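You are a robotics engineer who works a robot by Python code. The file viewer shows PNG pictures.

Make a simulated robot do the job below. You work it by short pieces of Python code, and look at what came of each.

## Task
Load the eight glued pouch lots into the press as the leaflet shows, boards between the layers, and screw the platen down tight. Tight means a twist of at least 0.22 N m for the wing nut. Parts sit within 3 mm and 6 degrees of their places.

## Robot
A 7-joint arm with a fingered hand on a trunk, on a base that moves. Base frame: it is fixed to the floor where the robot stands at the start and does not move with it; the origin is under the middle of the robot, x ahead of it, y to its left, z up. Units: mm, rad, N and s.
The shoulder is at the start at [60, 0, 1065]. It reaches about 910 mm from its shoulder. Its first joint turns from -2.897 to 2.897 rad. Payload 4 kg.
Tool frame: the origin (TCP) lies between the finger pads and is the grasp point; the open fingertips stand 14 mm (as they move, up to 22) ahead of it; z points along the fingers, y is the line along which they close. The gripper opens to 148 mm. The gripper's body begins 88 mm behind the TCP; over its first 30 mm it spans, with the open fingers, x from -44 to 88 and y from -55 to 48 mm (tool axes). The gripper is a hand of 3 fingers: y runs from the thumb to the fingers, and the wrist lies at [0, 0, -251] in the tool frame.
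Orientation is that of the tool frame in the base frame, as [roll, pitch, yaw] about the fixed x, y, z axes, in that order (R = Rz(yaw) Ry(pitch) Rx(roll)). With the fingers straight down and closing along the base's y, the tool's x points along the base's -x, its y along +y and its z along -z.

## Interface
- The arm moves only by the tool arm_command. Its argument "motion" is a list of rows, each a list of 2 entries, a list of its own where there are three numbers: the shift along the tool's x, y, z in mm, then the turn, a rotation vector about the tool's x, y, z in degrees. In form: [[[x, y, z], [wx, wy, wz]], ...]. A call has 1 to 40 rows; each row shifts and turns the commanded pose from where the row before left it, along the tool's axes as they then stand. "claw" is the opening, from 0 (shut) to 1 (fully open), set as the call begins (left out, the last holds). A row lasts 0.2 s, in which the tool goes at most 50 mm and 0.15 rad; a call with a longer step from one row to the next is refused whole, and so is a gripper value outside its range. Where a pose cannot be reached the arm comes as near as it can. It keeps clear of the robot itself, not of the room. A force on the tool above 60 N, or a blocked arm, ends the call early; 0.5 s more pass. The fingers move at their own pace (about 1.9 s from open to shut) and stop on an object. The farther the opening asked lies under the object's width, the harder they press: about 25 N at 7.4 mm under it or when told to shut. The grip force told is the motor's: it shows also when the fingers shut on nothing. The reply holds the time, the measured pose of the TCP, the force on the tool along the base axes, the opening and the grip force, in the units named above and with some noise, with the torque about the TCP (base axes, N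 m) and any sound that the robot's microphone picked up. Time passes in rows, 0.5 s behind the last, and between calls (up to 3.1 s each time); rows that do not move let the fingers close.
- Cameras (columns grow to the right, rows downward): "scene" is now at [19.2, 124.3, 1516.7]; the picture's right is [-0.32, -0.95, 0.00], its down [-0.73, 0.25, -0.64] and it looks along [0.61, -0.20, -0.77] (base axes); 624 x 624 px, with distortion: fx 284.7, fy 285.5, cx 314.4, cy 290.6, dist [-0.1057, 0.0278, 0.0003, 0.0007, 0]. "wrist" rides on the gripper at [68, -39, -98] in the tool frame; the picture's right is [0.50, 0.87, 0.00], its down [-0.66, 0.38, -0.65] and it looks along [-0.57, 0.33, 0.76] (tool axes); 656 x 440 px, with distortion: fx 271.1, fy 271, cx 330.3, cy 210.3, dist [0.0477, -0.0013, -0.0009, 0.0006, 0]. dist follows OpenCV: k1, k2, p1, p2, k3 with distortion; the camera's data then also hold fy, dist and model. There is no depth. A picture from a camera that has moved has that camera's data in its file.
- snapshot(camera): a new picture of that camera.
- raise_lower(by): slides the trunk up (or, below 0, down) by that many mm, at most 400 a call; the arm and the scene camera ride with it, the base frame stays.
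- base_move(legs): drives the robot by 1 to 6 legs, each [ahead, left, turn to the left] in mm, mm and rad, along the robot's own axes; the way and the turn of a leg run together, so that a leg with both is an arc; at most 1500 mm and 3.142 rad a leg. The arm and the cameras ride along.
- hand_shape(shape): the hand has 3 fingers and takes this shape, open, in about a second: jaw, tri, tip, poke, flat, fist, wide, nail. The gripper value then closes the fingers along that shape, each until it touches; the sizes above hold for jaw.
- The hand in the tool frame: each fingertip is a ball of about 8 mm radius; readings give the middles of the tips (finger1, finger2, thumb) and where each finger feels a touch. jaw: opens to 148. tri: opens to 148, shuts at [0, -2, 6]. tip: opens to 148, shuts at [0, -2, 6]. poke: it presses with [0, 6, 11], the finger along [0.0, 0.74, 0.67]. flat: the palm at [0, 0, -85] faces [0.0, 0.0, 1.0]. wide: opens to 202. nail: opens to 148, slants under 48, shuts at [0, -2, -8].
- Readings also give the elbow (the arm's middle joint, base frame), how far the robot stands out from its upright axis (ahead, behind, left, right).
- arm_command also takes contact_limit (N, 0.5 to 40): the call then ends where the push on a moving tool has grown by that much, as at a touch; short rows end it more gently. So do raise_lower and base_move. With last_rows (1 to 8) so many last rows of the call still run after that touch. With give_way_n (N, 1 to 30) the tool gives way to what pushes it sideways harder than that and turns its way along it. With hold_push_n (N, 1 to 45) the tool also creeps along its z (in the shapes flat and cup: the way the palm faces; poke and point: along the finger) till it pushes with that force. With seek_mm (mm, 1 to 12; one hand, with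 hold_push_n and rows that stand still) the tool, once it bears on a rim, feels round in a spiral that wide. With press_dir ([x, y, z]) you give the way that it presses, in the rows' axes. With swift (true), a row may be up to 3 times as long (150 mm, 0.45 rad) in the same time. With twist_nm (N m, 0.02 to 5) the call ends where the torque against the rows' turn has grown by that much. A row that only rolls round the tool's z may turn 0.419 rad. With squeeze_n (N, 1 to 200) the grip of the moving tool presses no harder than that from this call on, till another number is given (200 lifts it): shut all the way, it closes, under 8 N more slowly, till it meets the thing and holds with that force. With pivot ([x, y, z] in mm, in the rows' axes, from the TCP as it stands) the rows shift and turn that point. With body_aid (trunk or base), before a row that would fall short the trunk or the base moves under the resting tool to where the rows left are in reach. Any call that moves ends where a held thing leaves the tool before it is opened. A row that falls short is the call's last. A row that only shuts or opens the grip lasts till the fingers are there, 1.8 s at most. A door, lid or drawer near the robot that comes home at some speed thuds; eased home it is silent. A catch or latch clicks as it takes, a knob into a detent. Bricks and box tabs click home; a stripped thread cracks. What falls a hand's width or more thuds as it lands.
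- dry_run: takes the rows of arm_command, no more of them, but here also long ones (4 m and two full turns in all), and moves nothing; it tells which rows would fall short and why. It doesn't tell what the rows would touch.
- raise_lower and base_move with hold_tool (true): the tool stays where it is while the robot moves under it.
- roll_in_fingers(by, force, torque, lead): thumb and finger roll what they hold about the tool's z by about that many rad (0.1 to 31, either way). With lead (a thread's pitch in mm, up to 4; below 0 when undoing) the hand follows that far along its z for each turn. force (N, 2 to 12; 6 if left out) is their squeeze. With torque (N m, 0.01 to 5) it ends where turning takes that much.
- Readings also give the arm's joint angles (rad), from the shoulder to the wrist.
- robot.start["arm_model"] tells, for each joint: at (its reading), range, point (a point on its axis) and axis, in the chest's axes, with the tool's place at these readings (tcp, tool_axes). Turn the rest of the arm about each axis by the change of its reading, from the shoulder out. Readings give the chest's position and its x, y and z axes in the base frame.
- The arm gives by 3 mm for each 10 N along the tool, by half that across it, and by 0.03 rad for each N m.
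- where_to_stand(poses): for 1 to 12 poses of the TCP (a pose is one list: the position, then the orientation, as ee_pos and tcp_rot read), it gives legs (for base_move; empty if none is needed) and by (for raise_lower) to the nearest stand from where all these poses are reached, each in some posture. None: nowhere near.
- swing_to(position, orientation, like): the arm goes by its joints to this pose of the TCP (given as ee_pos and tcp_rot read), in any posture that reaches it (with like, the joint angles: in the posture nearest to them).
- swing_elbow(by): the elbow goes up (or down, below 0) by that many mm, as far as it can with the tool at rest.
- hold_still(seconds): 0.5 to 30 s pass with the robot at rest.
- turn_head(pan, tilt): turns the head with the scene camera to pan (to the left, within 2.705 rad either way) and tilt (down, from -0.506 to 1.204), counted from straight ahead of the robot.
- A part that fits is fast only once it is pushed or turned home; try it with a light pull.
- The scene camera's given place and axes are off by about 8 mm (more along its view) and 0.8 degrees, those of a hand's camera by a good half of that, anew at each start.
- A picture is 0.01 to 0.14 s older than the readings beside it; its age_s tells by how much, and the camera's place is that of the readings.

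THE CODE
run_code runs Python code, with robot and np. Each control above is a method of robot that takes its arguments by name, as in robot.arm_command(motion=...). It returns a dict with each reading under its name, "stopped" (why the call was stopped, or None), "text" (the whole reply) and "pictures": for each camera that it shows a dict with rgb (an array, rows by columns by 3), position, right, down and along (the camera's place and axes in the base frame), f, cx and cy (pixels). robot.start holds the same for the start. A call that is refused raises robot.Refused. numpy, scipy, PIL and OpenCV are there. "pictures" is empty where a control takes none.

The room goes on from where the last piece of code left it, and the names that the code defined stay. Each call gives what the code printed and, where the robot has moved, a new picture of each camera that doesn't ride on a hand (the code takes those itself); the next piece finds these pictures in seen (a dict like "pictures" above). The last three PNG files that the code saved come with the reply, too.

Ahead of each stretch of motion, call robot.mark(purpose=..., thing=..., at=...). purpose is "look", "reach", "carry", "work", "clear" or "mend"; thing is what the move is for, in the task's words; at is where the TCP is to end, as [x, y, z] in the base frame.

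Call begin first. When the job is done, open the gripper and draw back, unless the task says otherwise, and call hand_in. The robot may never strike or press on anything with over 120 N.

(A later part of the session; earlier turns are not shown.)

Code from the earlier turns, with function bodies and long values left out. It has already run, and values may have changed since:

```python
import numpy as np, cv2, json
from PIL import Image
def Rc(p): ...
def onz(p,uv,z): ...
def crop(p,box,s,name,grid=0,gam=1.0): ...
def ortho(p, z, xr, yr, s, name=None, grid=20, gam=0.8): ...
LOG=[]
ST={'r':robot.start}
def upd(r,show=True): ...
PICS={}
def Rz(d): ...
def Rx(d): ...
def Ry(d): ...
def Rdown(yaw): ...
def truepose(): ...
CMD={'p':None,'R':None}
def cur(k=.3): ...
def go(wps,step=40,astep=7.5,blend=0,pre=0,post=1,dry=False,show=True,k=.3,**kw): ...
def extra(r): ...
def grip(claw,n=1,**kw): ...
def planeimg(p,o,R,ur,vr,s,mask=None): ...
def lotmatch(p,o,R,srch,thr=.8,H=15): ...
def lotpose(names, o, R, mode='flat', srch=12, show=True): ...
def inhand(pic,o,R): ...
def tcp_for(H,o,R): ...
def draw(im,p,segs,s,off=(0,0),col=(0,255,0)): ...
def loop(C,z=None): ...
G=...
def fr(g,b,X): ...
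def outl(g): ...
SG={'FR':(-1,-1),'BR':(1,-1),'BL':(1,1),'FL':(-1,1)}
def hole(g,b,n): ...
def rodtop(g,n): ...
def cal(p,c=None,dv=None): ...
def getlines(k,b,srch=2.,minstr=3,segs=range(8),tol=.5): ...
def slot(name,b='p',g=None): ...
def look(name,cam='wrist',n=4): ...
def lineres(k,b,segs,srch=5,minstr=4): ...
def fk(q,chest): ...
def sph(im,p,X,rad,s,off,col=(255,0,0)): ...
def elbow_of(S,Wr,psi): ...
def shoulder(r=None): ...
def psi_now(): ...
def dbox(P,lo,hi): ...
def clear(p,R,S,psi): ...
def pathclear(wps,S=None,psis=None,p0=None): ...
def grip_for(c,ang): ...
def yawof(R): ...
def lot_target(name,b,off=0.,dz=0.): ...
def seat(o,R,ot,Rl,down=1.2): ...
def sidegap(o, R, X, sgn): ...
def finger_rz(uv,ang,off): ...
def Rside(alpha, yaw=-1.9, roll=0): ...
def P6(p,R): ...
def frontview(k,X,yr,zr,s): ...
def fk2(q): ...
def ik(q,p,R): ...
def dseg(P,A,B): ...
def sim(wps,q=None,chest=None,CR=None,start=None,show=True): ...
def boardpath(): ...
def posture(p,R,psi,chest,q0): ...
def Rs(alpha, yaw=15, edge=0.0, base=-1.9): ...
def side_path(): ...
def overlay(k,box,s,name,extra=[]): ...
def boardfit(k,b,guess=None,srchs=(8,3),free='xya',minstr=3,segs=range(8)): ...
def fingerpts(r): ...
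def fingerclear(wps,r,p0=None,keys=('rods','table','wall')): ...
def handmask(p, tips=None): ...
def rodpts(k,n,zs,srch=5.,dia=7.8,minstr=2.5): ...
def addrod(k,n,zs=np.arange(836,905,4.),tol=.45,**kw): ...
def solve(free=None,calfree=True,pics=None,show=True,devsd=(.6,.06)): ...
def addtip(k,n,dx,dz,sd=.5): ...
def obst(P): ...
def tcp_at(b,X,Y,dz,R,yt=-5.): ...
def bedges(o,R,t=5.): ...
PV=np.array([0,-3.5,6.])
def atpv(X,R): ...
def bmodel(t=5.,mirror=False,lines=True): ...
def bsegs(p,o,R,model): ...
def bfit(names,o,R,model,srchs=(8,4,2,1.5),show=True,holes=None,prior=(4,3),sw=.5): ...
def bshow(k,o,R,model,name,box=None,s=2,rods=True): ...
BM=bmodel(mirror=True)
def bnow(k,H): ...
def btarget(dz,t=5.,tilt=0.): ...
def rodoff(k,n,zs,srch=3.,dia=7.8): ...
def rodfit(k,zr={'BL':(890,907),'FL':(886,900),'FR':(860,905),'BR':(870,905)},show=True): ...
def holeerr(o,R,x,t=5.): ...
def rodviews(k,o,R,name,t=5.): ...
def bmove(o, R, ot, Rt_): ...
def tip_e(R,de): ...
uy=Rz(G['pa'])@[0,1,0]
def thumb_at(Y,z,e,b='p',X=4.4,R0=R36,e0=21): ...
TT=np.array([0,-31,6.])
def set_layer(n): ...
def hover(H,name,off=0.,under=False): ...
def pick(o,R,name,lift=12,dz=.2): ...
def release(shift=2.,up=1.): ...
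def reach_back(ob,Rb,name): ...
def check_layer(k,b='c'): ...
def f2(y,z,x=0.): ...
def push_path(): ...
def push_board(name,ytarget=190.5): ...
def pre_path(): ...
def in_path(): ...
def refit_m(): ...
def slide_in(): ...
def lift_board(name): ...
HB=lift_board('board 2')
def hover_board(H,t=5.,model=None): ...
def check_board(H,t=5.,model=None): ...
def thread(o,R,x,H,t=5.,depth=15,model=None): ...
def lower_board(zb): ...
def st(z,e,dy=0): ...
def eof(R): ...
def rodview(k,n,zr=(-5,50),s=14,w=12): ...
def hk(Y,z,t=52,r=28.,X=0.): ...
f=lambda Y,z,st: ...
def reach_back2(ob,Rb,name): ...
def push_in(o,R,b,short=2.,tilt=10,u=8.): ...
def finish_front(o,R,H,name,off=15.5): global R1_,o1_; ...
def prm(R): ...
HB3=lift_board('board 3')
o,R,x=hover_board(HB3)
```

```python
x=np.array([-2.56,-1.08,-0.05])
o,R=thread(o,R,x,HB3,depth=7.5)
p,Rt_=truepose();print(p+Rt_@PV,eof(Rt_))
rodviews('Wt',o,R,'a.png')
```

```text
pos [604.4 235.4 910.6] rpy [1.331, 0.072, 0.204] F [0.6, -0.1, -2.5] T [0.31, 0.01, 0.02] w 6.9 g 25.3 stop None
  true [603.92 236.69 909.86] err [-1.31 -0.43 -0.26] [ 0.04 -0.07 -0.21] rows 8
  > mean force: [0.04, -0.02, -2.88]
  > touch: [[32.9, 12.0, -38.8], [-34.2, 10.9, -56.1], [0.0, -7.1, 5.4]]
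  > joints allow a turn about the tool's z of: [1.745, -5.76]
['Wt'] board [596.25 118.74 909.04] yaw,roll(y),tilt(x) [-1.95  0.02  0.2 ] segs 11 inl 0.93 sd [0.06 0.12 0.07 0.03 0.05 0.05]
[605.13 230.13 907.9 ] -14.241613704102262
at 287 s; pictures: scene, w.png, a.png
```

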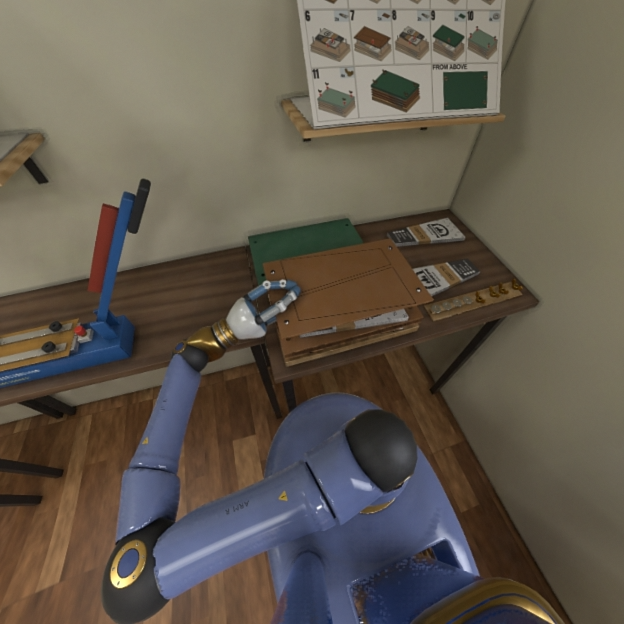

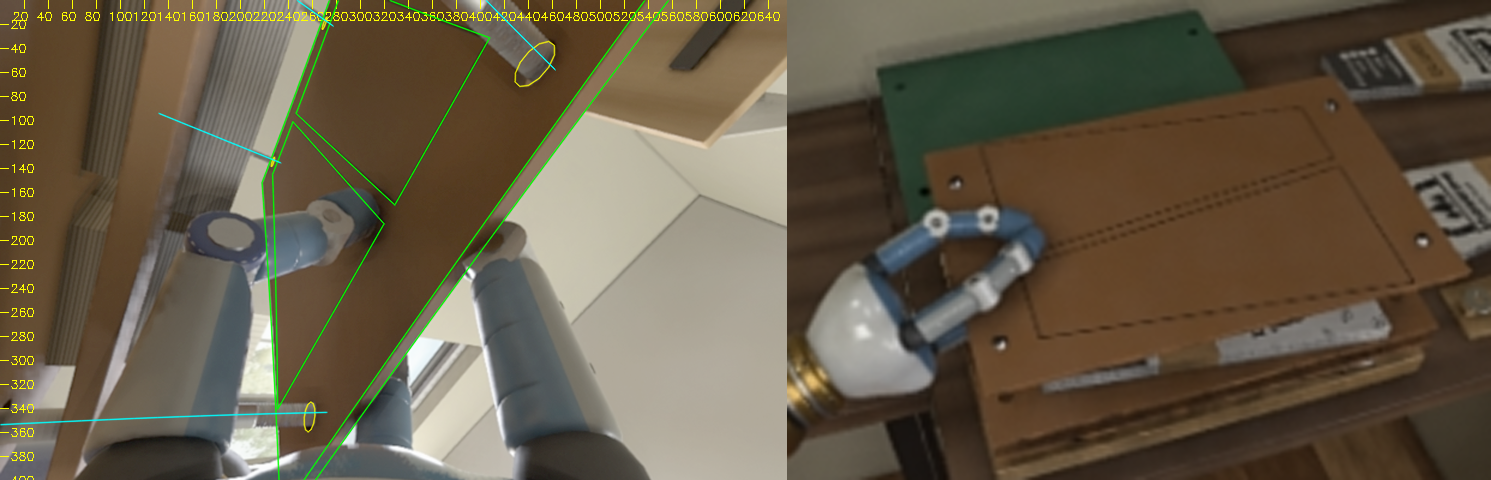

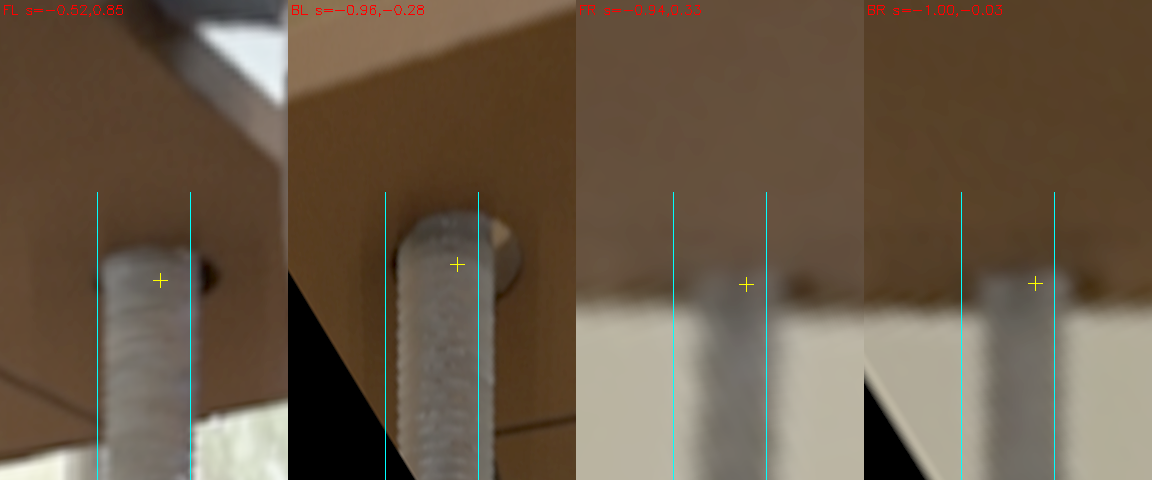

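```python
p,R=cur(0);pm,Rm=truepose();X0=p+R@PV;e0=eof(R);zoff=X0[2]-907.9;print(X0,e0,zoff);R00=R.copy()
def st3(z,e,dy): return atpv(np.r_[X0[0]+.8,X0[1],z+zoff]+uy*dy,tip_e(R00,e-e0))
wps=[st3(903.8,-10.5,-1.2),st3(900.5,-6,-1.3),st3(897.8,-2,-.6)]
r=go(wps,step=3,astep=1.6,k=0,post=3,contact_limit=10)
look('St','scene',4);o,R=bfit(['St'],[598.5,118.5,886],Rz(-2)@Rx(6.5),BM)
p,R_=truepose();print(p+R_@PV,eof(R_))
look('W2',n=6)
a=crop(PICS['W2'],(0,0,656,440),1.6,None,20,gam=.7);b=rodview('W2','BL',zr=(-5,46));h=min(len(a),len(b))
Image.fromarray(np.hstack([a[:h],b[:h]])).save('w.png')
```

```text
[606.46 230.57 908.16] -14.275639986878756 0.26066026830130795
pos [604.  235.7 902.3] rpy [1.529, 0.027, 0.213] F [-0.4, -1.2, -1.4] T [0.03, -0.01, 0.04] w 6.6 g 25.1 stop None
  true [604.7  235.17 901.25] err [-1.29 -0.79 -0.1 ] [-0.51  0.13 -0.18] rows 12
  > mean force: [-0.01, -0.67, -1.11]
  > touch: [-, -, [-0.8, -6.6, 4.8]]
  > joints allow a turn about the tool's z of: [1.92, -5.585]
['St'] board [596.14 118.74 887.41] yaw,roll(y),tilt(x) [-1.75  0.21  7.16] segs 12 inl 0.97 sd [1.03 0.44 1.33 0.28 0.23 0.18]
[605.92 229.15 898.01] -2.4882912836656126
W2 BL cam rel [-21.4  85.8 -51.1]
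at 290 s; pictures: scene, w.png
```

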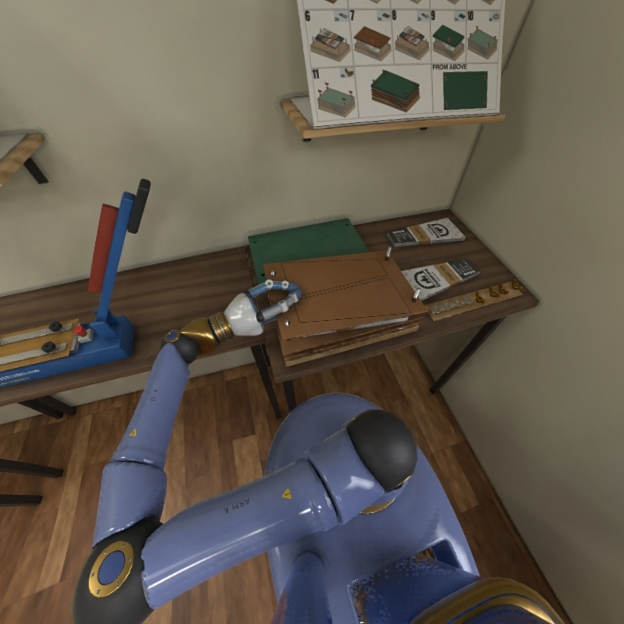

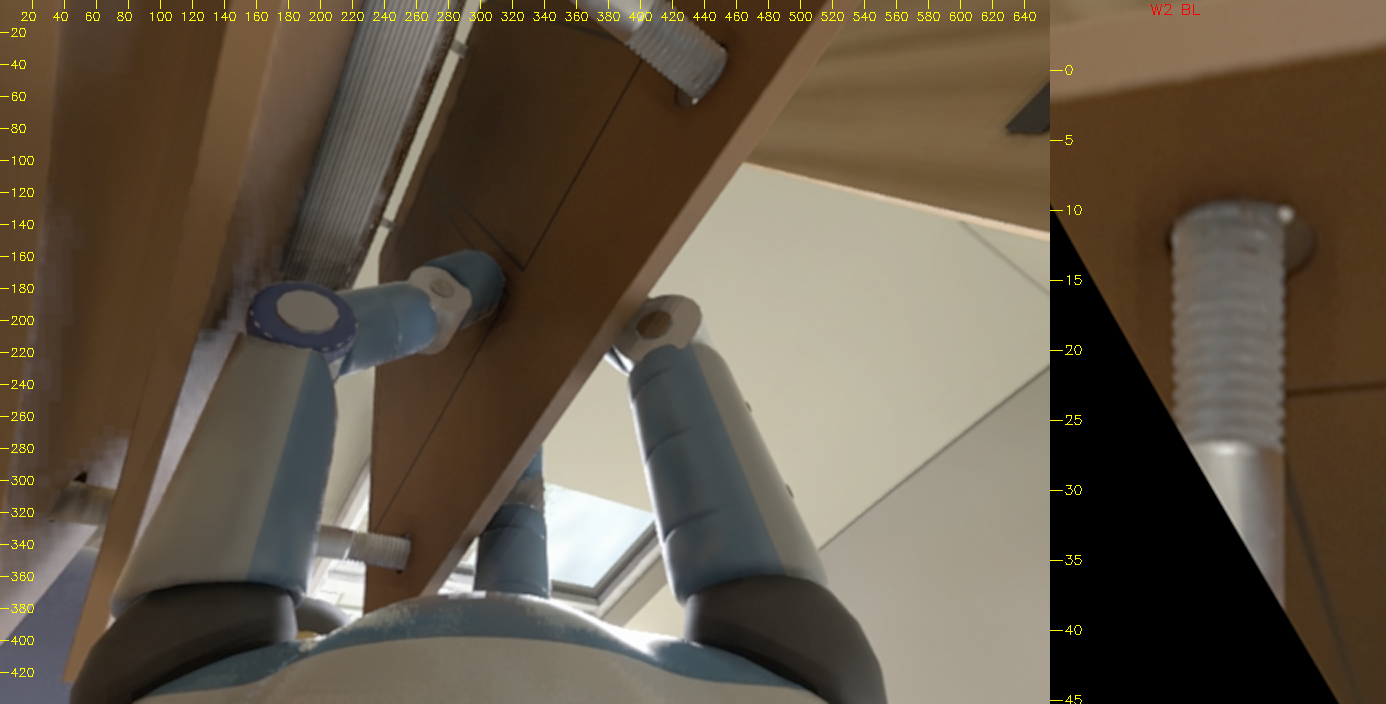

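```python
X0[0]+=.9
wps=[st3(887,12,.2),st3(883,18,1.4),st3(877.3,24,2.0)]
r=go(wps,step=3.5,astep=3.3,k=0,post=3,contact_limit=10)
look('St','scene',4);o,R=bfit(['St'],[598.5,118.5,871],Rz(-2)@Rx(4.8),BM)
p,R_=truepose();print(p+R_@PV,eof(R_),r['fingertips'])
look('W2',n=6)
a=crop(PICS['W2'],(0,0,656,440),1.6,None,20,gam=.7);b=rodview('W2','BL',zr=(-5,46));h=min(len(a),len(b))
Image.fromarray(np.hstack([a[:h],b[:h]])).save('w.png')
```

```text
pos [605.3 234.4 883.4] rpy [1.962, -0.086, 0.201] F [-1.3, -4.0, -0.6] T [-0.33, -0.02, -0.03] w 5.2 g 25.2 stop None
  true [605.9  234.95 884.35] err [-1.01 -1.56  1.22] [-1.08  0.06 -0.08] rows 12
  > mean force: [-1.43, -3.45, -0.84]
  > touch: [-, -, [0.2, -11.2, 4.4]]
  > joints allow a turn about the tool's z of: [2.094, -5.585]
['St'] board [597.79 119.58 869.33] yaw,roll(y),tilt(x) [-1.91 -0.01  4.37] segs 12 inl 0.97 sd [0.98 0.44 1.32 0.3  0.25 0.18]
[607.2  230.9  878.85] 22.91896658790295 [[4.8, 3.6, 4.8], [-5.3, 4.9, 5.7], [0.6, -13.9, 5.5]]
W2 BL cam rel [-20.1  92.2 -14.4]
at 292 s; pictures: scene, w.png
```

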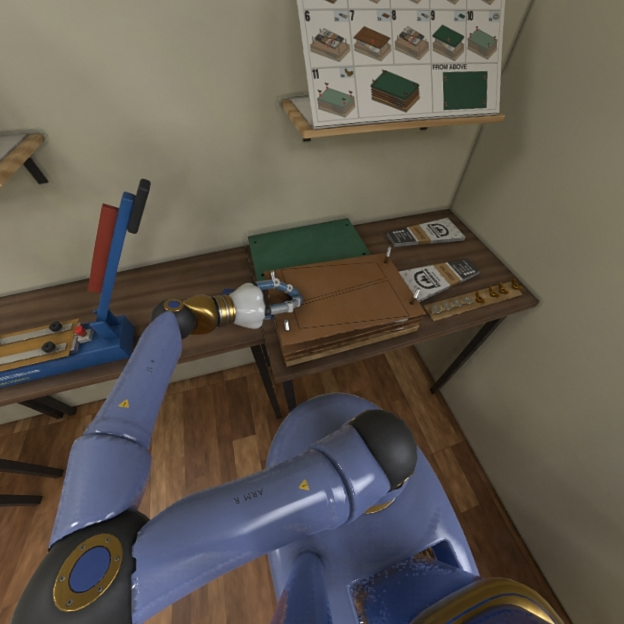

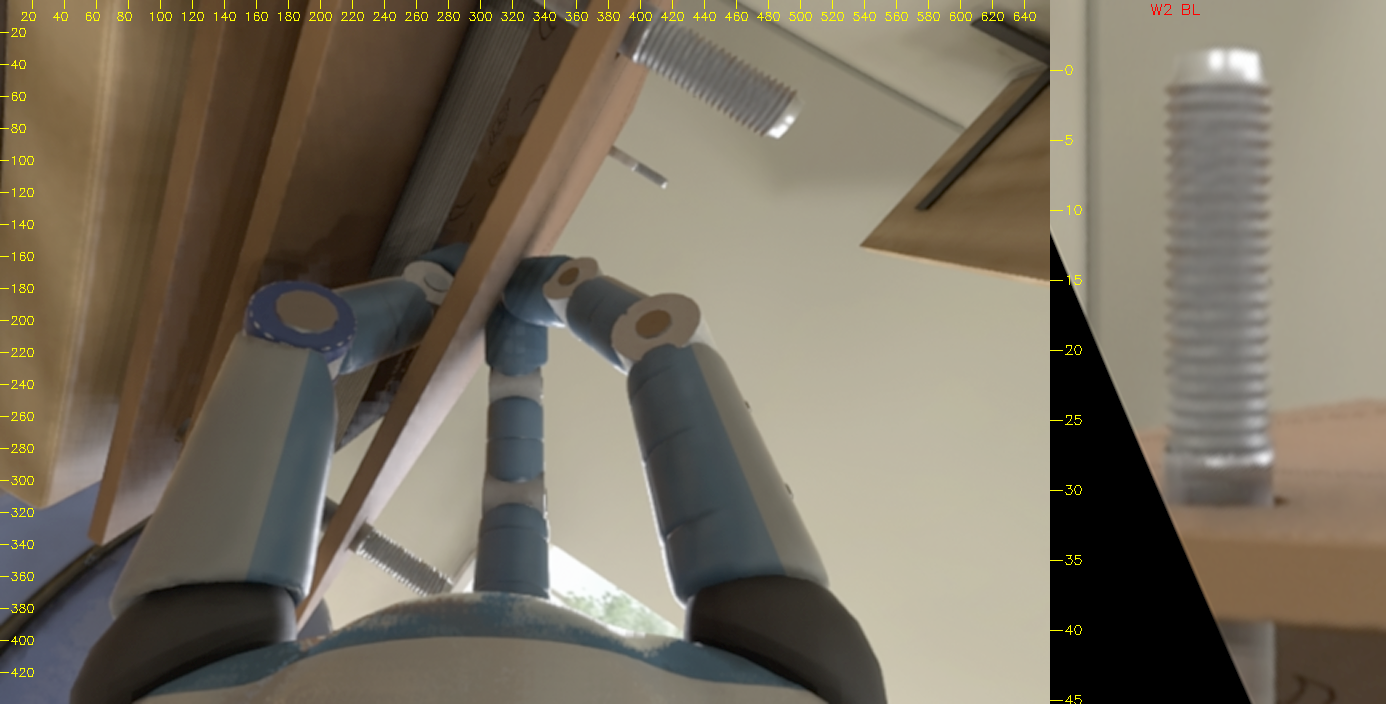

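```python
for l in LOG:
    if 118<l['clock']<140: print(l['clock'],l['ee_pos'],l['tcp_rot'],l['wrist_force'],l['width'],l['gripper_force'],l['fingertips'],l.get('touch'))
print(TT)
p,R=truepose();T=Rz(-G['pa'])@(p+R@np.array(r['fingertips'][2])-fr(G,'p',[0,0,0]));print('thumb',T+[0,0,G['pz']-841.9])
```

```text
118.9 [641.2, -190.0, 823.5] [-3.141, 0.0, 1.503] [0.7, 0.2, -0.2] 114.0 0.1 [[53.6, 30.8, 6.3], [-55.7, 32.4, 5.8], [0.0, -70.3, 5.1]] [[53.2, 25.1, 6.0], None, [1.9, -62.6, 3.8]]
120.4 [639.0, -190.8, 834.3] [-3.141, 0.0, 1.503] [-0.2, 0.2, -0.1] 51.5 0.2 [[18.1, 10.0, 0.9], [-22.1, 13.0, 1.8], [0.2, -31.5, 4.4]] None
124.6 [673.4, 128.5, 858.4] [3.139, -0.003, 1.445] [-0.6, 0.2, 0.4] 0.0 12.3 [[6.2, 3.2, 6.1], [-5.6, 2.8, 5.9], [0.2, -7.7, 5.9]] None
127.9 [627.9, -194.1, 872.5] [-3.141, 0.002, 1.485] [1.0, 0.4, 0.6] 147.0 0.0 [[70.7, 41.6, 5.5], [-70.7, 40.8, 6.4], [-1.0, -81.7, 6.0]] None
129.2 [625.6, -194.0, 822.8] [-3.141, 0.002, 1.483] [-0.1, 0.3, 0.1] 147.0 0.1 [[70.7, 41.6, 5.5], [-70.7, 40.8, 6.4], [-1.0, -81.7, 6.0]] None
131.5 [625.7, -194.0, 822.9] [-3.141, 0.002, 1.483] [1.2, -0.4, 1.1] 111.3 6.7 [[49.6, 29.9, 5.3], [-55.4, 31.8, 5.6], [-0.9, -68.8, 6.5]] [[49.9, 23.7, 5.1], None, [1.6, -63.0, 4.1]]
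132.4 [625.9, -194.1, 823.1] [3.14, 0.003, 1.484] [1.1, -0.7, -0.5] 95.4 12.6 [[42.1, 29.1, 5.9], [-45.9, 29.8, 6.3], [-0.3, -68.1, 5.2]] [[42.2, 24.0, 6.3], [-45.9, 24.3, 6.9], [0.7, -62.9, 3.2]]
133.8 [627.4, -193.3, 834.4] [-3.14, 0.001, 1.484] [-0.1, -0.2, -1.4] 92.1 11.9 [[39.1, 29.4, 6.2], [-41.9, 28.7, 5.7], [-0.3, -68.1, 5.2]] [[39.1, 25.5, 5.4], [-42.1, 22.7, 6.3], [0.8, -62.9, 3.1]]
137.9 [665.2, 126.6, 845.7] [3.13, 0.008, 1.442] [0.2, -1.0, -1.2] 92.0 12.1 [[40.3, 28.1, 5.6], [-41.9, 26.6, 6.4], [0.3, -69.6, 4.7]] [[40.0, 22.3, 6.1], [-41.7, 22.2, 5.6], [1.1, -63.4, 2.9]]
139.1 [666.1, 126.3, 837.2] [3.128, 0.006, 1.442] [0.2, 1.2, 1.0] 91.6 11.7 [[40.3, 28.1, 5.6], [-41.9, 26.6, 6.4], [0.6, -68.8, 3.5]] [[38.9, 23.2, 5.7], [-41.7, 22.6, 5.8], [1.0, -64.3, 2.1]]
[  0. -31.   6.]
thumb [  5.18 117.18  27.6 ]
at 292 s; pictures: none, as the robot has not moved
```

```python
for l in LOG:
    if 88<l['clock']<116: print(l['clock'],l['ee_pos'],l['tcp_rot'],l['wrist_force'],l['wrist_torque'],l['width'],l['gripper_force'],l['fingertips'],l.get('touch'))
```

```text
89.4 [820.0, 304.8, 932.7] [1.322, 0.06, 0.222] [-0.5, -0.6, -2.4] [0.31, 0.0, -0.05] 6.2 24.8 [[3.9, 3.5, 6.6], [-4.8, 3.5, 4.4], [0.4, -11.2, 3.7]] [[33.0, 11.3, -39.9], [-34.2, 10.5, -56.9], [0.2, -7.0, 5.6]]
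92.7 [604.8, 236.6, 924.5] [1.337, 0.074, 0.222] [-0.3, 0.0, -2.9] [0.3, 0.02, -0.02] 5.8 25.2 [[3.9, 3.5, 6.6], [-4.8, 3.5, 4.4], [0.2, -11.5, 4.0]] [[31.5, 11.1, -40.3], [-34.1, 11.7, -56.9], [0.2, -8.6, 5.7]]
94.9 [606.2, 236.4, 901.6] [1.333, 0.066, 0.212] [-0.6, 0.9, -2.3] [0.36, 0.02, 0.0] 5.8 25.0 [[3.9, 3.5, 6.6], [-4.8, 3.5, 4.4], [0.2, -11.5, 4.0]] [[32.5, 11.5, -40.3], [-34.3, 10.2, -57.2], [0.0, -7.4, 5.4]]
97.3 [605.3, 234.1, 867.5] [1.531, 0.018, 0.22] [-0.6, 1.5, -0.9] [0.04, -0.01, 0.01] 5.8 25.4 [[3.9, 3.5, 6.6], [-4.8, 3.5, 4.4], [0.2, -11.5, 4.0]] [None, None, [0.4, -6.6, 4.4]]
99.5 [606.1, 233.0, 852.1] [1.909, -0.082, 0.209] [-0.2, -1.4, 1.0] [-0.28, 0.0, 0.0] 4.6 24.8 [[4.0, 2.1, 5.8], [-4.8, 3.5, 4.4], [-0.2, -13.9, 6.7]] [None, None, [0.7, -10.2, 4.8]]
104.6 [605.3, 251.4, 837.2] [2.256, -0.159, 0.168] [-0.4, 0.7, -0.2] [-0.27, -0.04, -0.03] 28.2 5.0 [[7.3, 5.4, 0.1], [-6.5, 6.8, 0.3], [-0.2, -19.4, 2.6]] [[3.5, 1.2, 4.9], [-2.9, 2.1, 5.9], [1.4, -27.2, -18.7]]
106.3 [606.1, 249.2, 842.7] [2.261, -0.16, 0.167] [0.0, 1.3, 3.3] [0.05, 0.02, 0.01] 49.1 0.0 [[26.4, 15.5, 5.7], [-26.1, 15.2, 6.3], [0.0, -33.9, 5.1]] [None, None, [-5.2, -37.2, 13.5]]
107.9 [605.9, 293.0, 844.9] [2.261, -0.158, 0.167] [0.9, -0.3, 0.8] [0.01, 0.01, 0.0] 47.7 0.0 [[26.4, 15.5, 5.7], [-27.4, 15.0, 5.5], [-0.3, -31.7, 5.5]] None
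111.4 [575.4, 344.1, 965.5] [-3.141, -0.007, 1.429] [-1.1, -0.8, 0.3] [0.0, 0.0, 0.02] 47.0 0.0 [[26.4, 15.5, 5.7], [-27.4, 15.0, 5.5], [-0.4, -30.9, 4.9]] None
113.2 [582.8, 121.0, 964.7] [-3.141, -0.009, 1.428] [1.0, 0.3, -0.6] [0.03, 0.0, 0.0] 47.0 0.0 [[26.4, 15.5, 5.7], [-27.4, 15.0, 5.5], [-0.4, -30.9, 4.9]] None
115.9 [638.7, -192.1, 874.4] [-3.14, -0.001, 1.506] [-0.7, 0.1, -0.4] [0.02, 0.01, 0.0] 147.1 0.1 [[71.1, 41.2, 6.1], [-70.9, 40.8, 5.5], [0.5, -82.4, 5.8]] None
at 292 s; pictures: none, as the robot has not moved
```

```python
robot.mark(purpose='clear',thing='board 3',at=[600,320,910])
p,R=cur(0);e0=eof(R)
r=go([(p+[.3,0,3]-uy*1.3,None)],k=0,post=0,show=False)
p,R=cur(0);TT=np.array([0,-26.5,6.])
r=go([(p+[0,0,6.5],None),(p+[0,0,8.5]+uy*1.0,None)],k=0,post=2,claw=.25);print(r['fingertips'])
pm,Rm=truepose();T=Rz(-G['pa'])@(pm+Rm@np.array(r['fingertips'][2])-fr(G,'p',[0,0,0]));print('thumb',T+[0,0,G['pz']-841.9])
dzl=841.9-G['pz']
if r['gripper_force']<2 and r['fingertips'][0][0]>18:
    ta=lambda Y,z,e,st:thumb_at(Y,z+dzl,e,X=T[0],R0=R,e0=e0)+(st,)
    wps=[ta(140,24.5,33,7),ta(147,13.5,40,5),ta(162,13,40,6),ta(174,11,40,5),ta(192,16,42,10)]
    print(fingerclear(wps,26,keys=('rods',)))
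    r=go(wps,astep=4,k=0,post=1)
    look('St','scene',4);o,R_=bfit(['St'],[598.5,118.5,860.5],Rz(-2),BM)
    look('W2',n=4);Image.fromarray(crop(PICS['W2'],(0,0,656,440),1.3,None,20,gam=.7)).save('w.png')
```

```text
> touch: [-, -, [-0.4, -10.1, 4.8]]
  > joints allow a turn about the tool's z of: [2.094, -5.585]
pos [608.  235.2 894.8] rpy [1.974, -0.094, 0.201] F [0.3, -0.3, 1.4] T [0.0, 0.02, 0.01] w 44.8 g 0.0 stop None
  true [604.96 235.32 896.27] err [-2.24 -0.89  1.65] [-0.04 -0.27 -0.12] rows 4
  > mean force: [0.22, -0.32, -0.6]
  > touch: [-, -, [-3.7, -33.3, 6.5]]
  > joints allow a turn about the tool's z of: [2.094, -5.585]
[[22.1, 12.6, 5.4], [-21.5, 11.2, 5.3], [0.1, -33.3, 4.0]]
thumb [  4.74 128.71  21.04]
[(13, 'rods'), (9, 'rods'), (7, 'rods'), (8, 'rods'), (14, 'rods')]
pos [606.4 296.4 881.5] rpy [2.288, -0.161, 0.161] F [-1.2, 0.3, -0.2] T [-0.03, 0.01, 0.02] w 37.1 g 0.1 stop None
  true [607.56 298.17 882.19] err [-0.62  1.19  0.66] [ 0.1  -0.05 -0.07] rows 15
  > joints allow a turn about the tool's z of: [2.269, -5.585]
['St'] board [598.34 119.38 860.15] yaw,roll(y),tilt(x) [-1.97 -0.03  0.12] segs 12 inl 0.96 sd [0.95 0.43 1.31 0.35 0.26 0.21]
at 298 s; pictures: scene, w.png
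```

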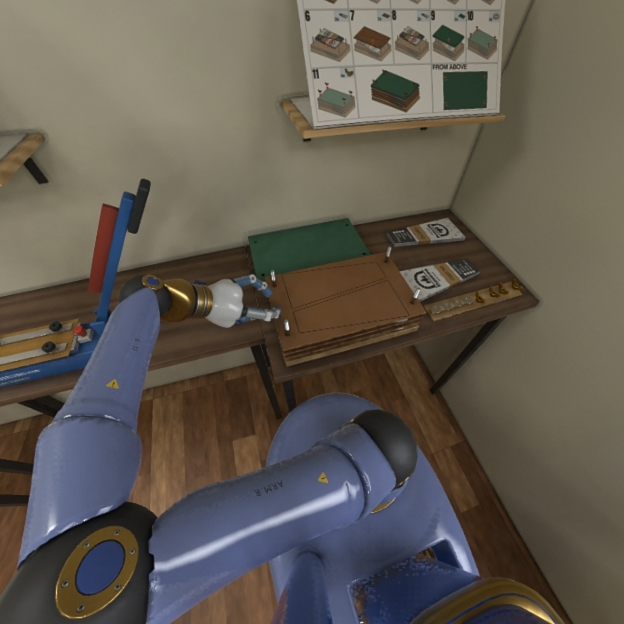

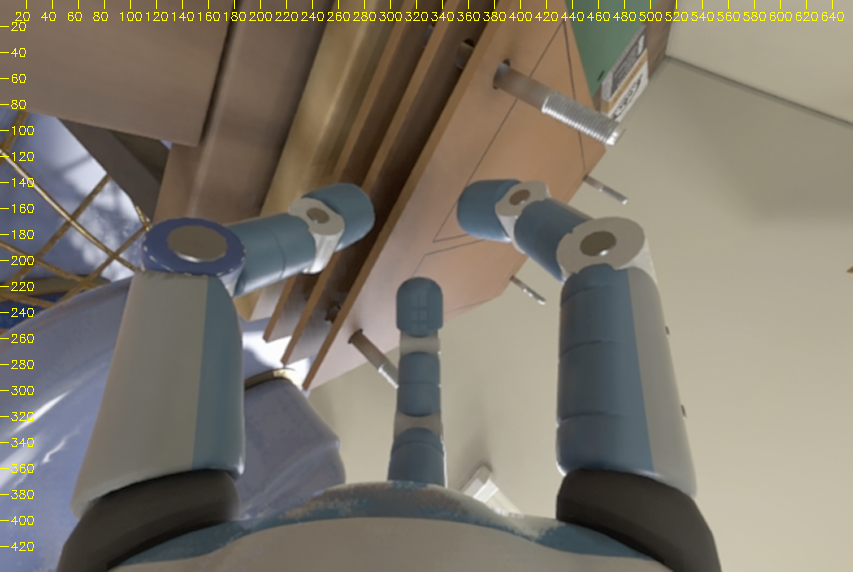

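```python
def lotsegs(n):
    zb=G['pz']+n*18.95;S_=[]
    for sg in(1,-1):
        B=sg*np.array([[G['d']-28.5,-121.75,0],[G['d']+28.5,-121.75,0],[G['d']+54.5,121.75,0],[G['d']-54.5,121.75,0]])
        P=fr(G,'p',B);P[:,2]=zb+.3;Q=P+[0,0,13.4]
        S_+=loop(list(P))+loop(list(Q))+list(zip(P,Q))
    return S_
q=cal(PICS['Wt']);X=fr(G,'p',[0,121.75,0])
ims=[]
for k in('Wt','Wh'):
    q=cal(PICS[k])
    im=planeimg(q,fr(G,'p',[0,121.75,70]),np.array([Rz(G['pa'])@[-1,0,0],[0,0,-1.],Rz(G['pa'])@[0,-1,0]]).T,(-115,115),(0,75),6);im=np.ascontiguousarray((255*(im/255.)**.5).astype(np.uint8))
    for Xb in(G['d']+54.5,G['d']-54.5,-G['d']+28.5,-G['d']-28.5):
        u=int((-Xb+115)*6)
        for n in range(3): z=70-n*18.95;cv2.line(im,(u,int((z-13.6)*6)),(u,int(z*6)),(0,255,0))
    ims.append(im)
Image.fromarray(np.vstack(ims)).save('a.png')
q=cal(PICS['St']);im=crop(q,(255,290,425,375),8,None,gam=.6)
Image.fromarray(im).save('b.png')
```

```text
at 298 s; pictures: a.png, b.png
```

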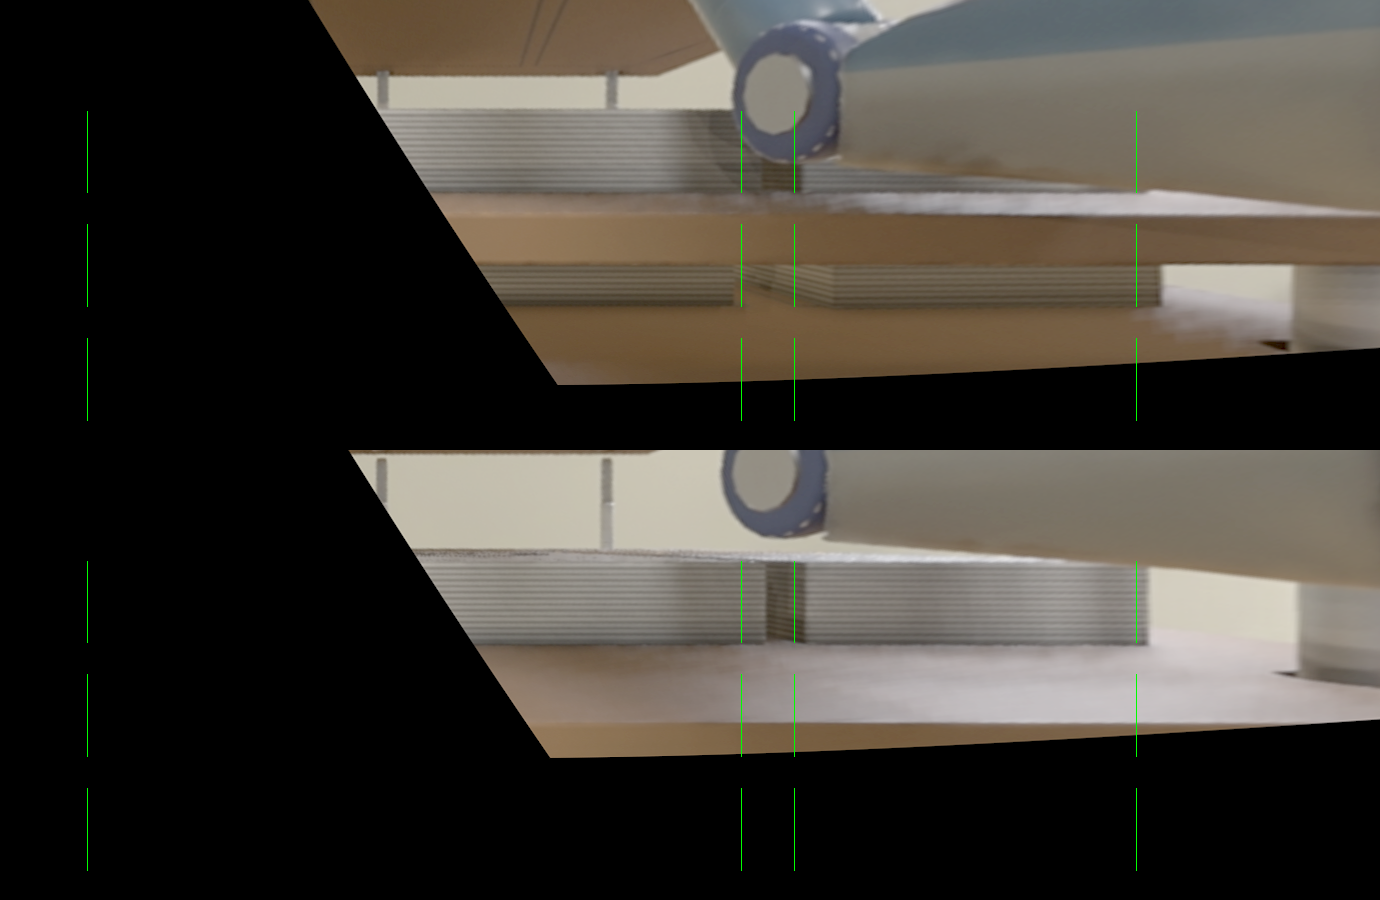

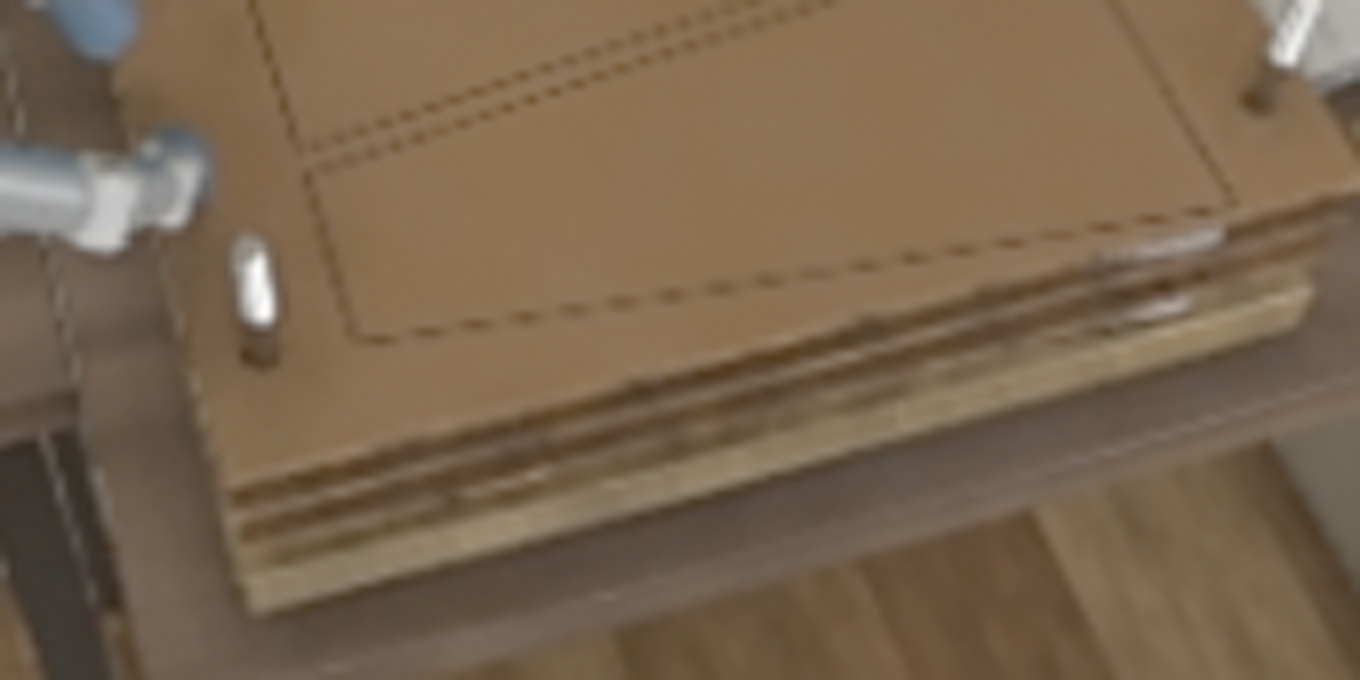

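```python
G['cx'],G['cy'],G['cz'],G['ca']=598.4,119.3,860.9,-1.97;set_layer(3);G['tz']=860.9
wps=[([600,322,915],Rs(58,22)),([585,325,968],Ry(-10)@Rdown(-55))]
q=sim(wps);print(fingerclear(wps,27,keys=('rods',)))
r=go(wps,step=30,blend=1,post=0)
robot.mark(purpose='reach',thing='pouch lot 7',at=[640,-195,796])
r=upd(robot.base_move(legs=[[-3,-193,0.0]]));CMD['p']=None;print(r['robot x, y, heading'],r['elbow'])
look('St','scene',6)
of,Rf=lotpose(['St'],np.array([623,-205,794.5]),Rz(90),'fixz',srch=20)
ob,Rb_=lotpose(['St'],np.array([800,-267,794.5]),Rz(-90),'fixz',srch=20)
o,R=bfit(['St'],[598.5,118.5,860.5],Rz(-2),BM)
g,yaw=grip_for(of,yawof(Rf));print(g,yaw)
wps=[([600,-90,962],Rdown(yaw)),([g[0]-2,g[1]+6,850],None),([*g,818],None,20)]
sim(wps);print(fingerclear(wps,82,keys=('rods','table')))
```

```text
[600. 322. 915.] clear 64 lever err 0.2 q [-1.9   0.67 -1.64  1.93  0.12  1.21  1.45] elbow [ 235.  407. 1178.]
[585. 325. 968.] clear 67 lever err 0.3 q [-2.37  0.36 -2.2   1.97  0.28  1.23  1.04] elbow [ 219.  289. 1235.]
[(26, 'rods'), (41, 'rods')]
pos [583.7 325.2 968.9] rpy [3.038, -0.146, 0.616] F [1.4, -0.5, 0.1] T [0.02, 0.03, -0.02] w 37.1 g 0.1 stop None
  true [583.04 324.83 969.  ] err [-1.96 -0.17  1.  ] [-0.04 -0.24 -0.04] rows 9
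  > joints allow a turn about the tool's z of: [1.396, -5.411]
pos [580.5 131.9 968.7] rpy [3.038, -0.144, 0.614] F [-0.3, -0.4, 0.1] T [-0.02, 0.0, 0.01] w 37.1 g 0.0 stop None
[205.0, 6.2, -0.011] [306.4, -99.3, 1236.4]
['St'] lot [ 621.94 -201.08  794.5 ] yaw,pitch,roll [91.99  0.    0.  ] n [61] rms 0.14
['St'] lot [ 802.22 -264.05  794.5 ] yaw,pitch,roll [-93.69   0.     0.  ] n [51] rms 0.15
['St'] board [598.66 118.7  860.25] yaw,roll(y),tilt(x) [-1.81 -0.03  0.34] segs 12 inl 0.94 sd [0.6  0.29 0.8  0.39 0.27 0.22]
[ 636.96 -189.49] -4.084590947043587
[600. -90. 962.] clear 80 ledge err 0.3 q [-1.68 -0.93 -1.12  1.84 -0.82  1.75  0.67] elbow [ 326. -246. 1132.]
[ 635. -183.  850.] clear 61 ledge err 0.3 q [-1.67 -1.13 -1.38  1.85 -1.09  1.62  0.5 ] elbow [ 328. -288. 1068.]
[ 637. -189.  818.] clear 71 ledge err 0.2 q [-1.67 -1.17 -1.43  1.88 -1.15  1.57  0.5 ] elbow [ 329. -295. 1053.]
[(31, 'rods'), (10, 'rods'), (18, 'table')]
at 303 s; pictures: scene
```

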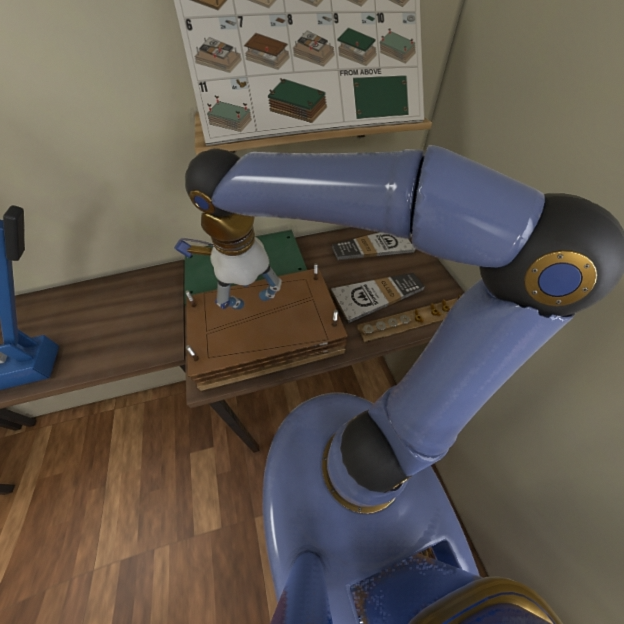

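```python
wps=[([608,-125,962],Rdown(yaw)),([g[0]-2,g[1]+4,860],None),([*g,818],None,22)]
print(fingerclear(wps,82,keys=('rods','table')));print(ST['r']['joint angles'])
r=go(wps,claw=1,blend=1,post=2);print(r['elbow'])
look('Wb');of,Rf=lotpose(['Wb'],of,Rf,'flat',srch=14)
Image.fromarray(crop(PICS['Wb'],(0,0,656,440),1.2,None,20,gam=.8)).save('w.png')
```

```text
[(30, 'rods'), (33, 'rods'), (18, 'table')]
[-1.705, -0.401, -0.962, 1.986, -0.471, 1.288, 1.831]
pos [ 638.3 -190.9  818.5] rpy [3.139, -0.004, 1.499] F [0.0, -0.8, 0.2] T [-0.02, 0.01, 0.01] w 148.4 g 0.1 stop None
  true [ 637.74 -190.55  819.47] err [ 0.78 -1.06  1.47] [ 0.17 -0.13  0.13] rows 15
  > mean force: [0.39, -0.03, -0.26]
  > joints allow a turn about the tool's z of: [3.142, -3.491]
[325.7, -290.1, 1071.2]
['Wb'] lot [ 624.   -202.36  794.51] yaw,pitch,roll [91.97  0.    0.  ] n [60] rms 0.09
at 306 s; pictures: scene, w.png
```

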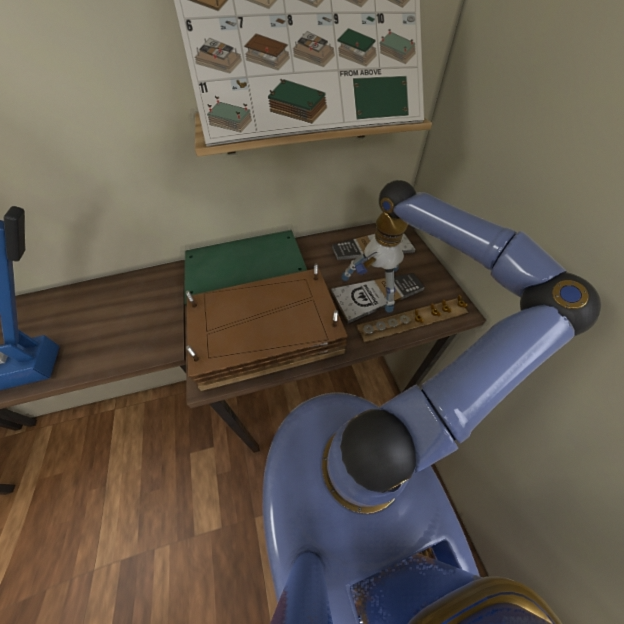

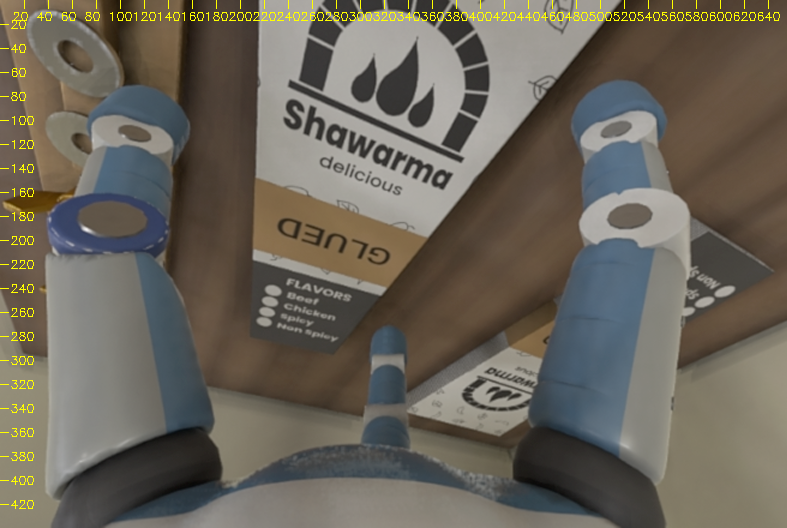

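```python
q=cal(PICS['Wb'])
for z in(781,787): print(z,onz(q,np.array([[151,20],[149,60],[138,190.]]),z))
g,yaw=grip_for(of,yawof(Rf));print('thumb',np.r_[g,795.5]+Rdown(yaw)@[0,-82,6])
ortho(q,793,(480,600),(-330,-90),4,'a.png')
```

```text
781 [[ 547.78 -164.98  781.  ]
 [ 547.28 -181.47  781.  ]
 [ 543.56 -264.46  781.  ]]
787 [[ 550.3  -162.97  787.  ]
 [ 549.83 -178.76  787.  ]
 [ 546.26 -258.22  787.  ]]
thumb [ 557.23 -184.91  789.5 ]
at 306 s; pictures: a.png
```

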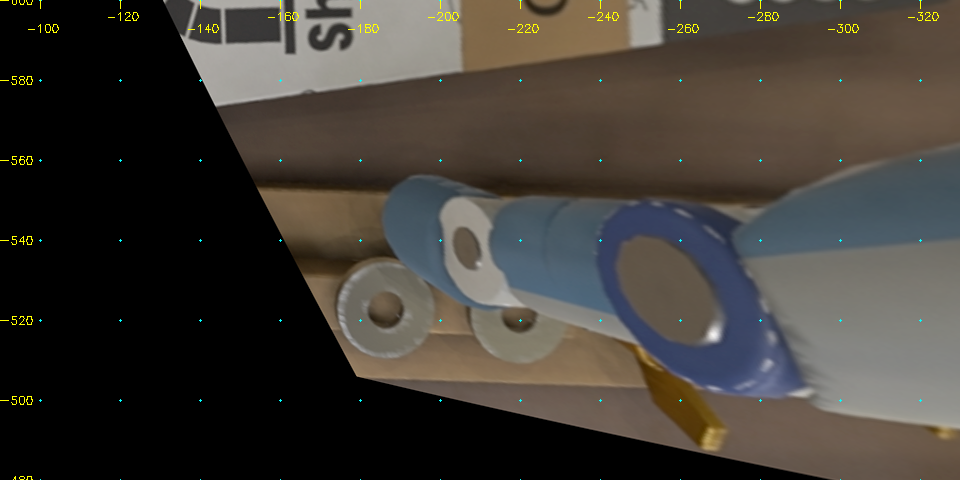

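```python
H=pick(of+[1.5,0,0],Rf,'pouch lot 7',dz=1.1);print(H[0])
pt,Rt=tcp_for(H,*lot_target('back','t',0,7));p,R=cur(0)
sim([([p[0]-5,p[1]+8,955],None),([pt[0]-8,pt[1]-15,955],Rt),(pt,None)])
```

```text
pos [ 641.2 -189.6  796.2] rpy [3.137, -0.004, 1.499] F [0.1, 0.0, -0.2] T [0.0, -0.01, -0.02] w 148.4 g 0.1 stop None
  true [ 640.14 -189.26  795.35] err [-0.38  1.51 -0.26] [ 0.11 -0.14  0.13] rows 4
  > joints allow a turn about the tool's z of: [3.142, -3.491]
pos [ 641.3 -189.5  796.4] rpy [3.139, -0.004, 1.499] F [0.7, 0.3, 0.2] T [0.0, 0.0, -0.03] w 108.3 g 0.0 stop None
  tips [[49.0, 29.5, 6.7], [-52.1, 29.4, 6.4], [0.3, -72.3, 6.3]]
  > mean force: [-0.09, 0.01, 0.12]
  > touch: [[49.0, 23.6, 5.8], -, [0.9, -66.5, 3.2]]
  > joints allow a turn about the tool's z of: [3.142, -3.491]
pos [ 641.3 -189.6  796.3] rpy [3.136, -0.002, 1.502] F [-0.2, 0.3, 0.5] T [-0.04, -0.09, -0.02] w 93.0 g 12.2 stop None
  tips [[38.3, 29.0, 5.9], [-42.5, 28.1, 6.1], [-0.2, -68.8, 5.0]]
  > mean force: [0.05, -0.08, 0.13]
  > touch: [[38.4, 22.3, 6.5], [-42.5, 23.4, 6.9], [1.7, -64.0, 3.6]]
  > joints allow a turn about the tool's z of: [3.142, -3.491]
  > mean force: [-0.26, 0.1, -1.39]
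  > touch: [[39.3, 22.2, 6.1], [-41.6, 20.7, 6.1], [0.6, -65.3, 2.9]]
  > joints allow a turn about the tool's z of: [3.142, -3.491]
lifted [[39.5, 27.0, 6.4], [-41.2, 27.2, 7.2], [0.8, -69.4, 5.9]] 92.4
['Wl'] lot [ 621.26 -202.43  804.51] yaw,pitch,roll [91.86 -0.56  0.4 ] n [60] rms 0.09
[-13.99 -19.7    1.57]
[ 636. -183.  955.] clear 43 ledge err 0.0 q [-1.68 -0.94 -1.3   1.63 -0.91  1.75  0.38] elbow [ 327. -253. 1124.]
[658. 114. 955.] clear 32 ledge err 0.3 q [-2.32 -0.68 -1.46  1.67 -0.69  1.56  1.03] elbow [ 434. -122. 1181.]
[666. 129. 883.] clear 30 ledge err 0.0 q [-2.4  -0.75 -1.59  1.79 -0.78  1.4   1.11] elbow [ 459. -121. 1164.]
at 312 s; pictures: scene
```

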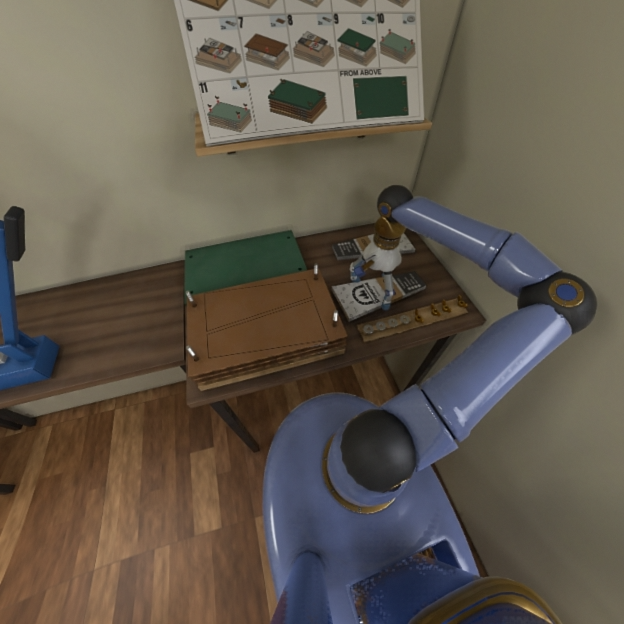

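```python
o,R=hover(H,'back',-.9)
x=rodfit('Wh',{n:(882,905) for n in SG})
look('St','scene',6);lotpose(['St'],o,R,'flat');
overlay('Wh',(0,0,656,440),1.3,'w.png')
```

```text
[ 636. -183.  955.] clear 43 ledge err 0.0 q [-1.68 -0.94 -1.3   1.63 -0.91  1.75  0.38] elbow [ 327. -253. 1124.]
[659. 114. 955.] clear 31 ledge err 0.3 q [-2.32 -0.69 -1.47  1.67 -0.69  1.56  1.03] elbow [ 434. -122. 1181.]
[667. 129. 908.] clear 27 ledge err 0.3 q [-2.39 -0.73 -1.56  1.74 -0.75  1.46  1.08] elbow [ 454. -118. 1169.]
[667. 129. 883.] clear 28 ledge err 0.3 q [-2.4  -0.75 -1.59  1.79 -0.78  1.4   1.1 ] elbow [ 459. -121. 1163.]
pos [667.5 128.  881.7] rpy [3.125, 0.006, 1.436] F [0.0, 0.4, -1.3] T [0.0, -0.04, -0.01] w 92.3 g 11.8 stop None
  true [668.21 128.71 881.63] err [ 1.54  0.18 -1.58] [-0.03 -0.33  0.07] rows 18
  > mean force: [0.28, -0.23, -1.39]
  > touch: [[38.9, 21.1, 6.0], [-43.1, 20.6, 6.7], [0.7, -65.9, 1.9]]
  > joints allow a turn about the tool's z of: [2.269, -4.363]
['Wh'] lot [646.23 117.37 880.01] yaw,pitch,roll [87.62  0.35 -0.39] n [60] rms 0.09
want [645.27 117.33 881.5 ] 88.03872538399953
6 [1.2 1.1 1.  1.2]
7 [-1.5 -1.4 -1.5 -0.7 -0.8 -0.9 -1.  -1.2 -1.1 -1.8 -1.5 -1.5 -1.5]
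0 [3.8 3.6 3.4 2.9 2.6 2.9 2.9 2.8 2.4 2.2 2.4 2.1]
1 [ 1.8  1.8 -0.1 -2. ]
FR off 3.48 dia 7.8; BR off -0.77 dia 7.8; 
 rods shift [-0.16  5.19 -0.07]
['St'] lot [644.14 116.42 880.72] yaw,pitch,roll [87.67  0.35 -0.39] n [51] rms 0.14
at 316 s; pictures: scene, w.png
```

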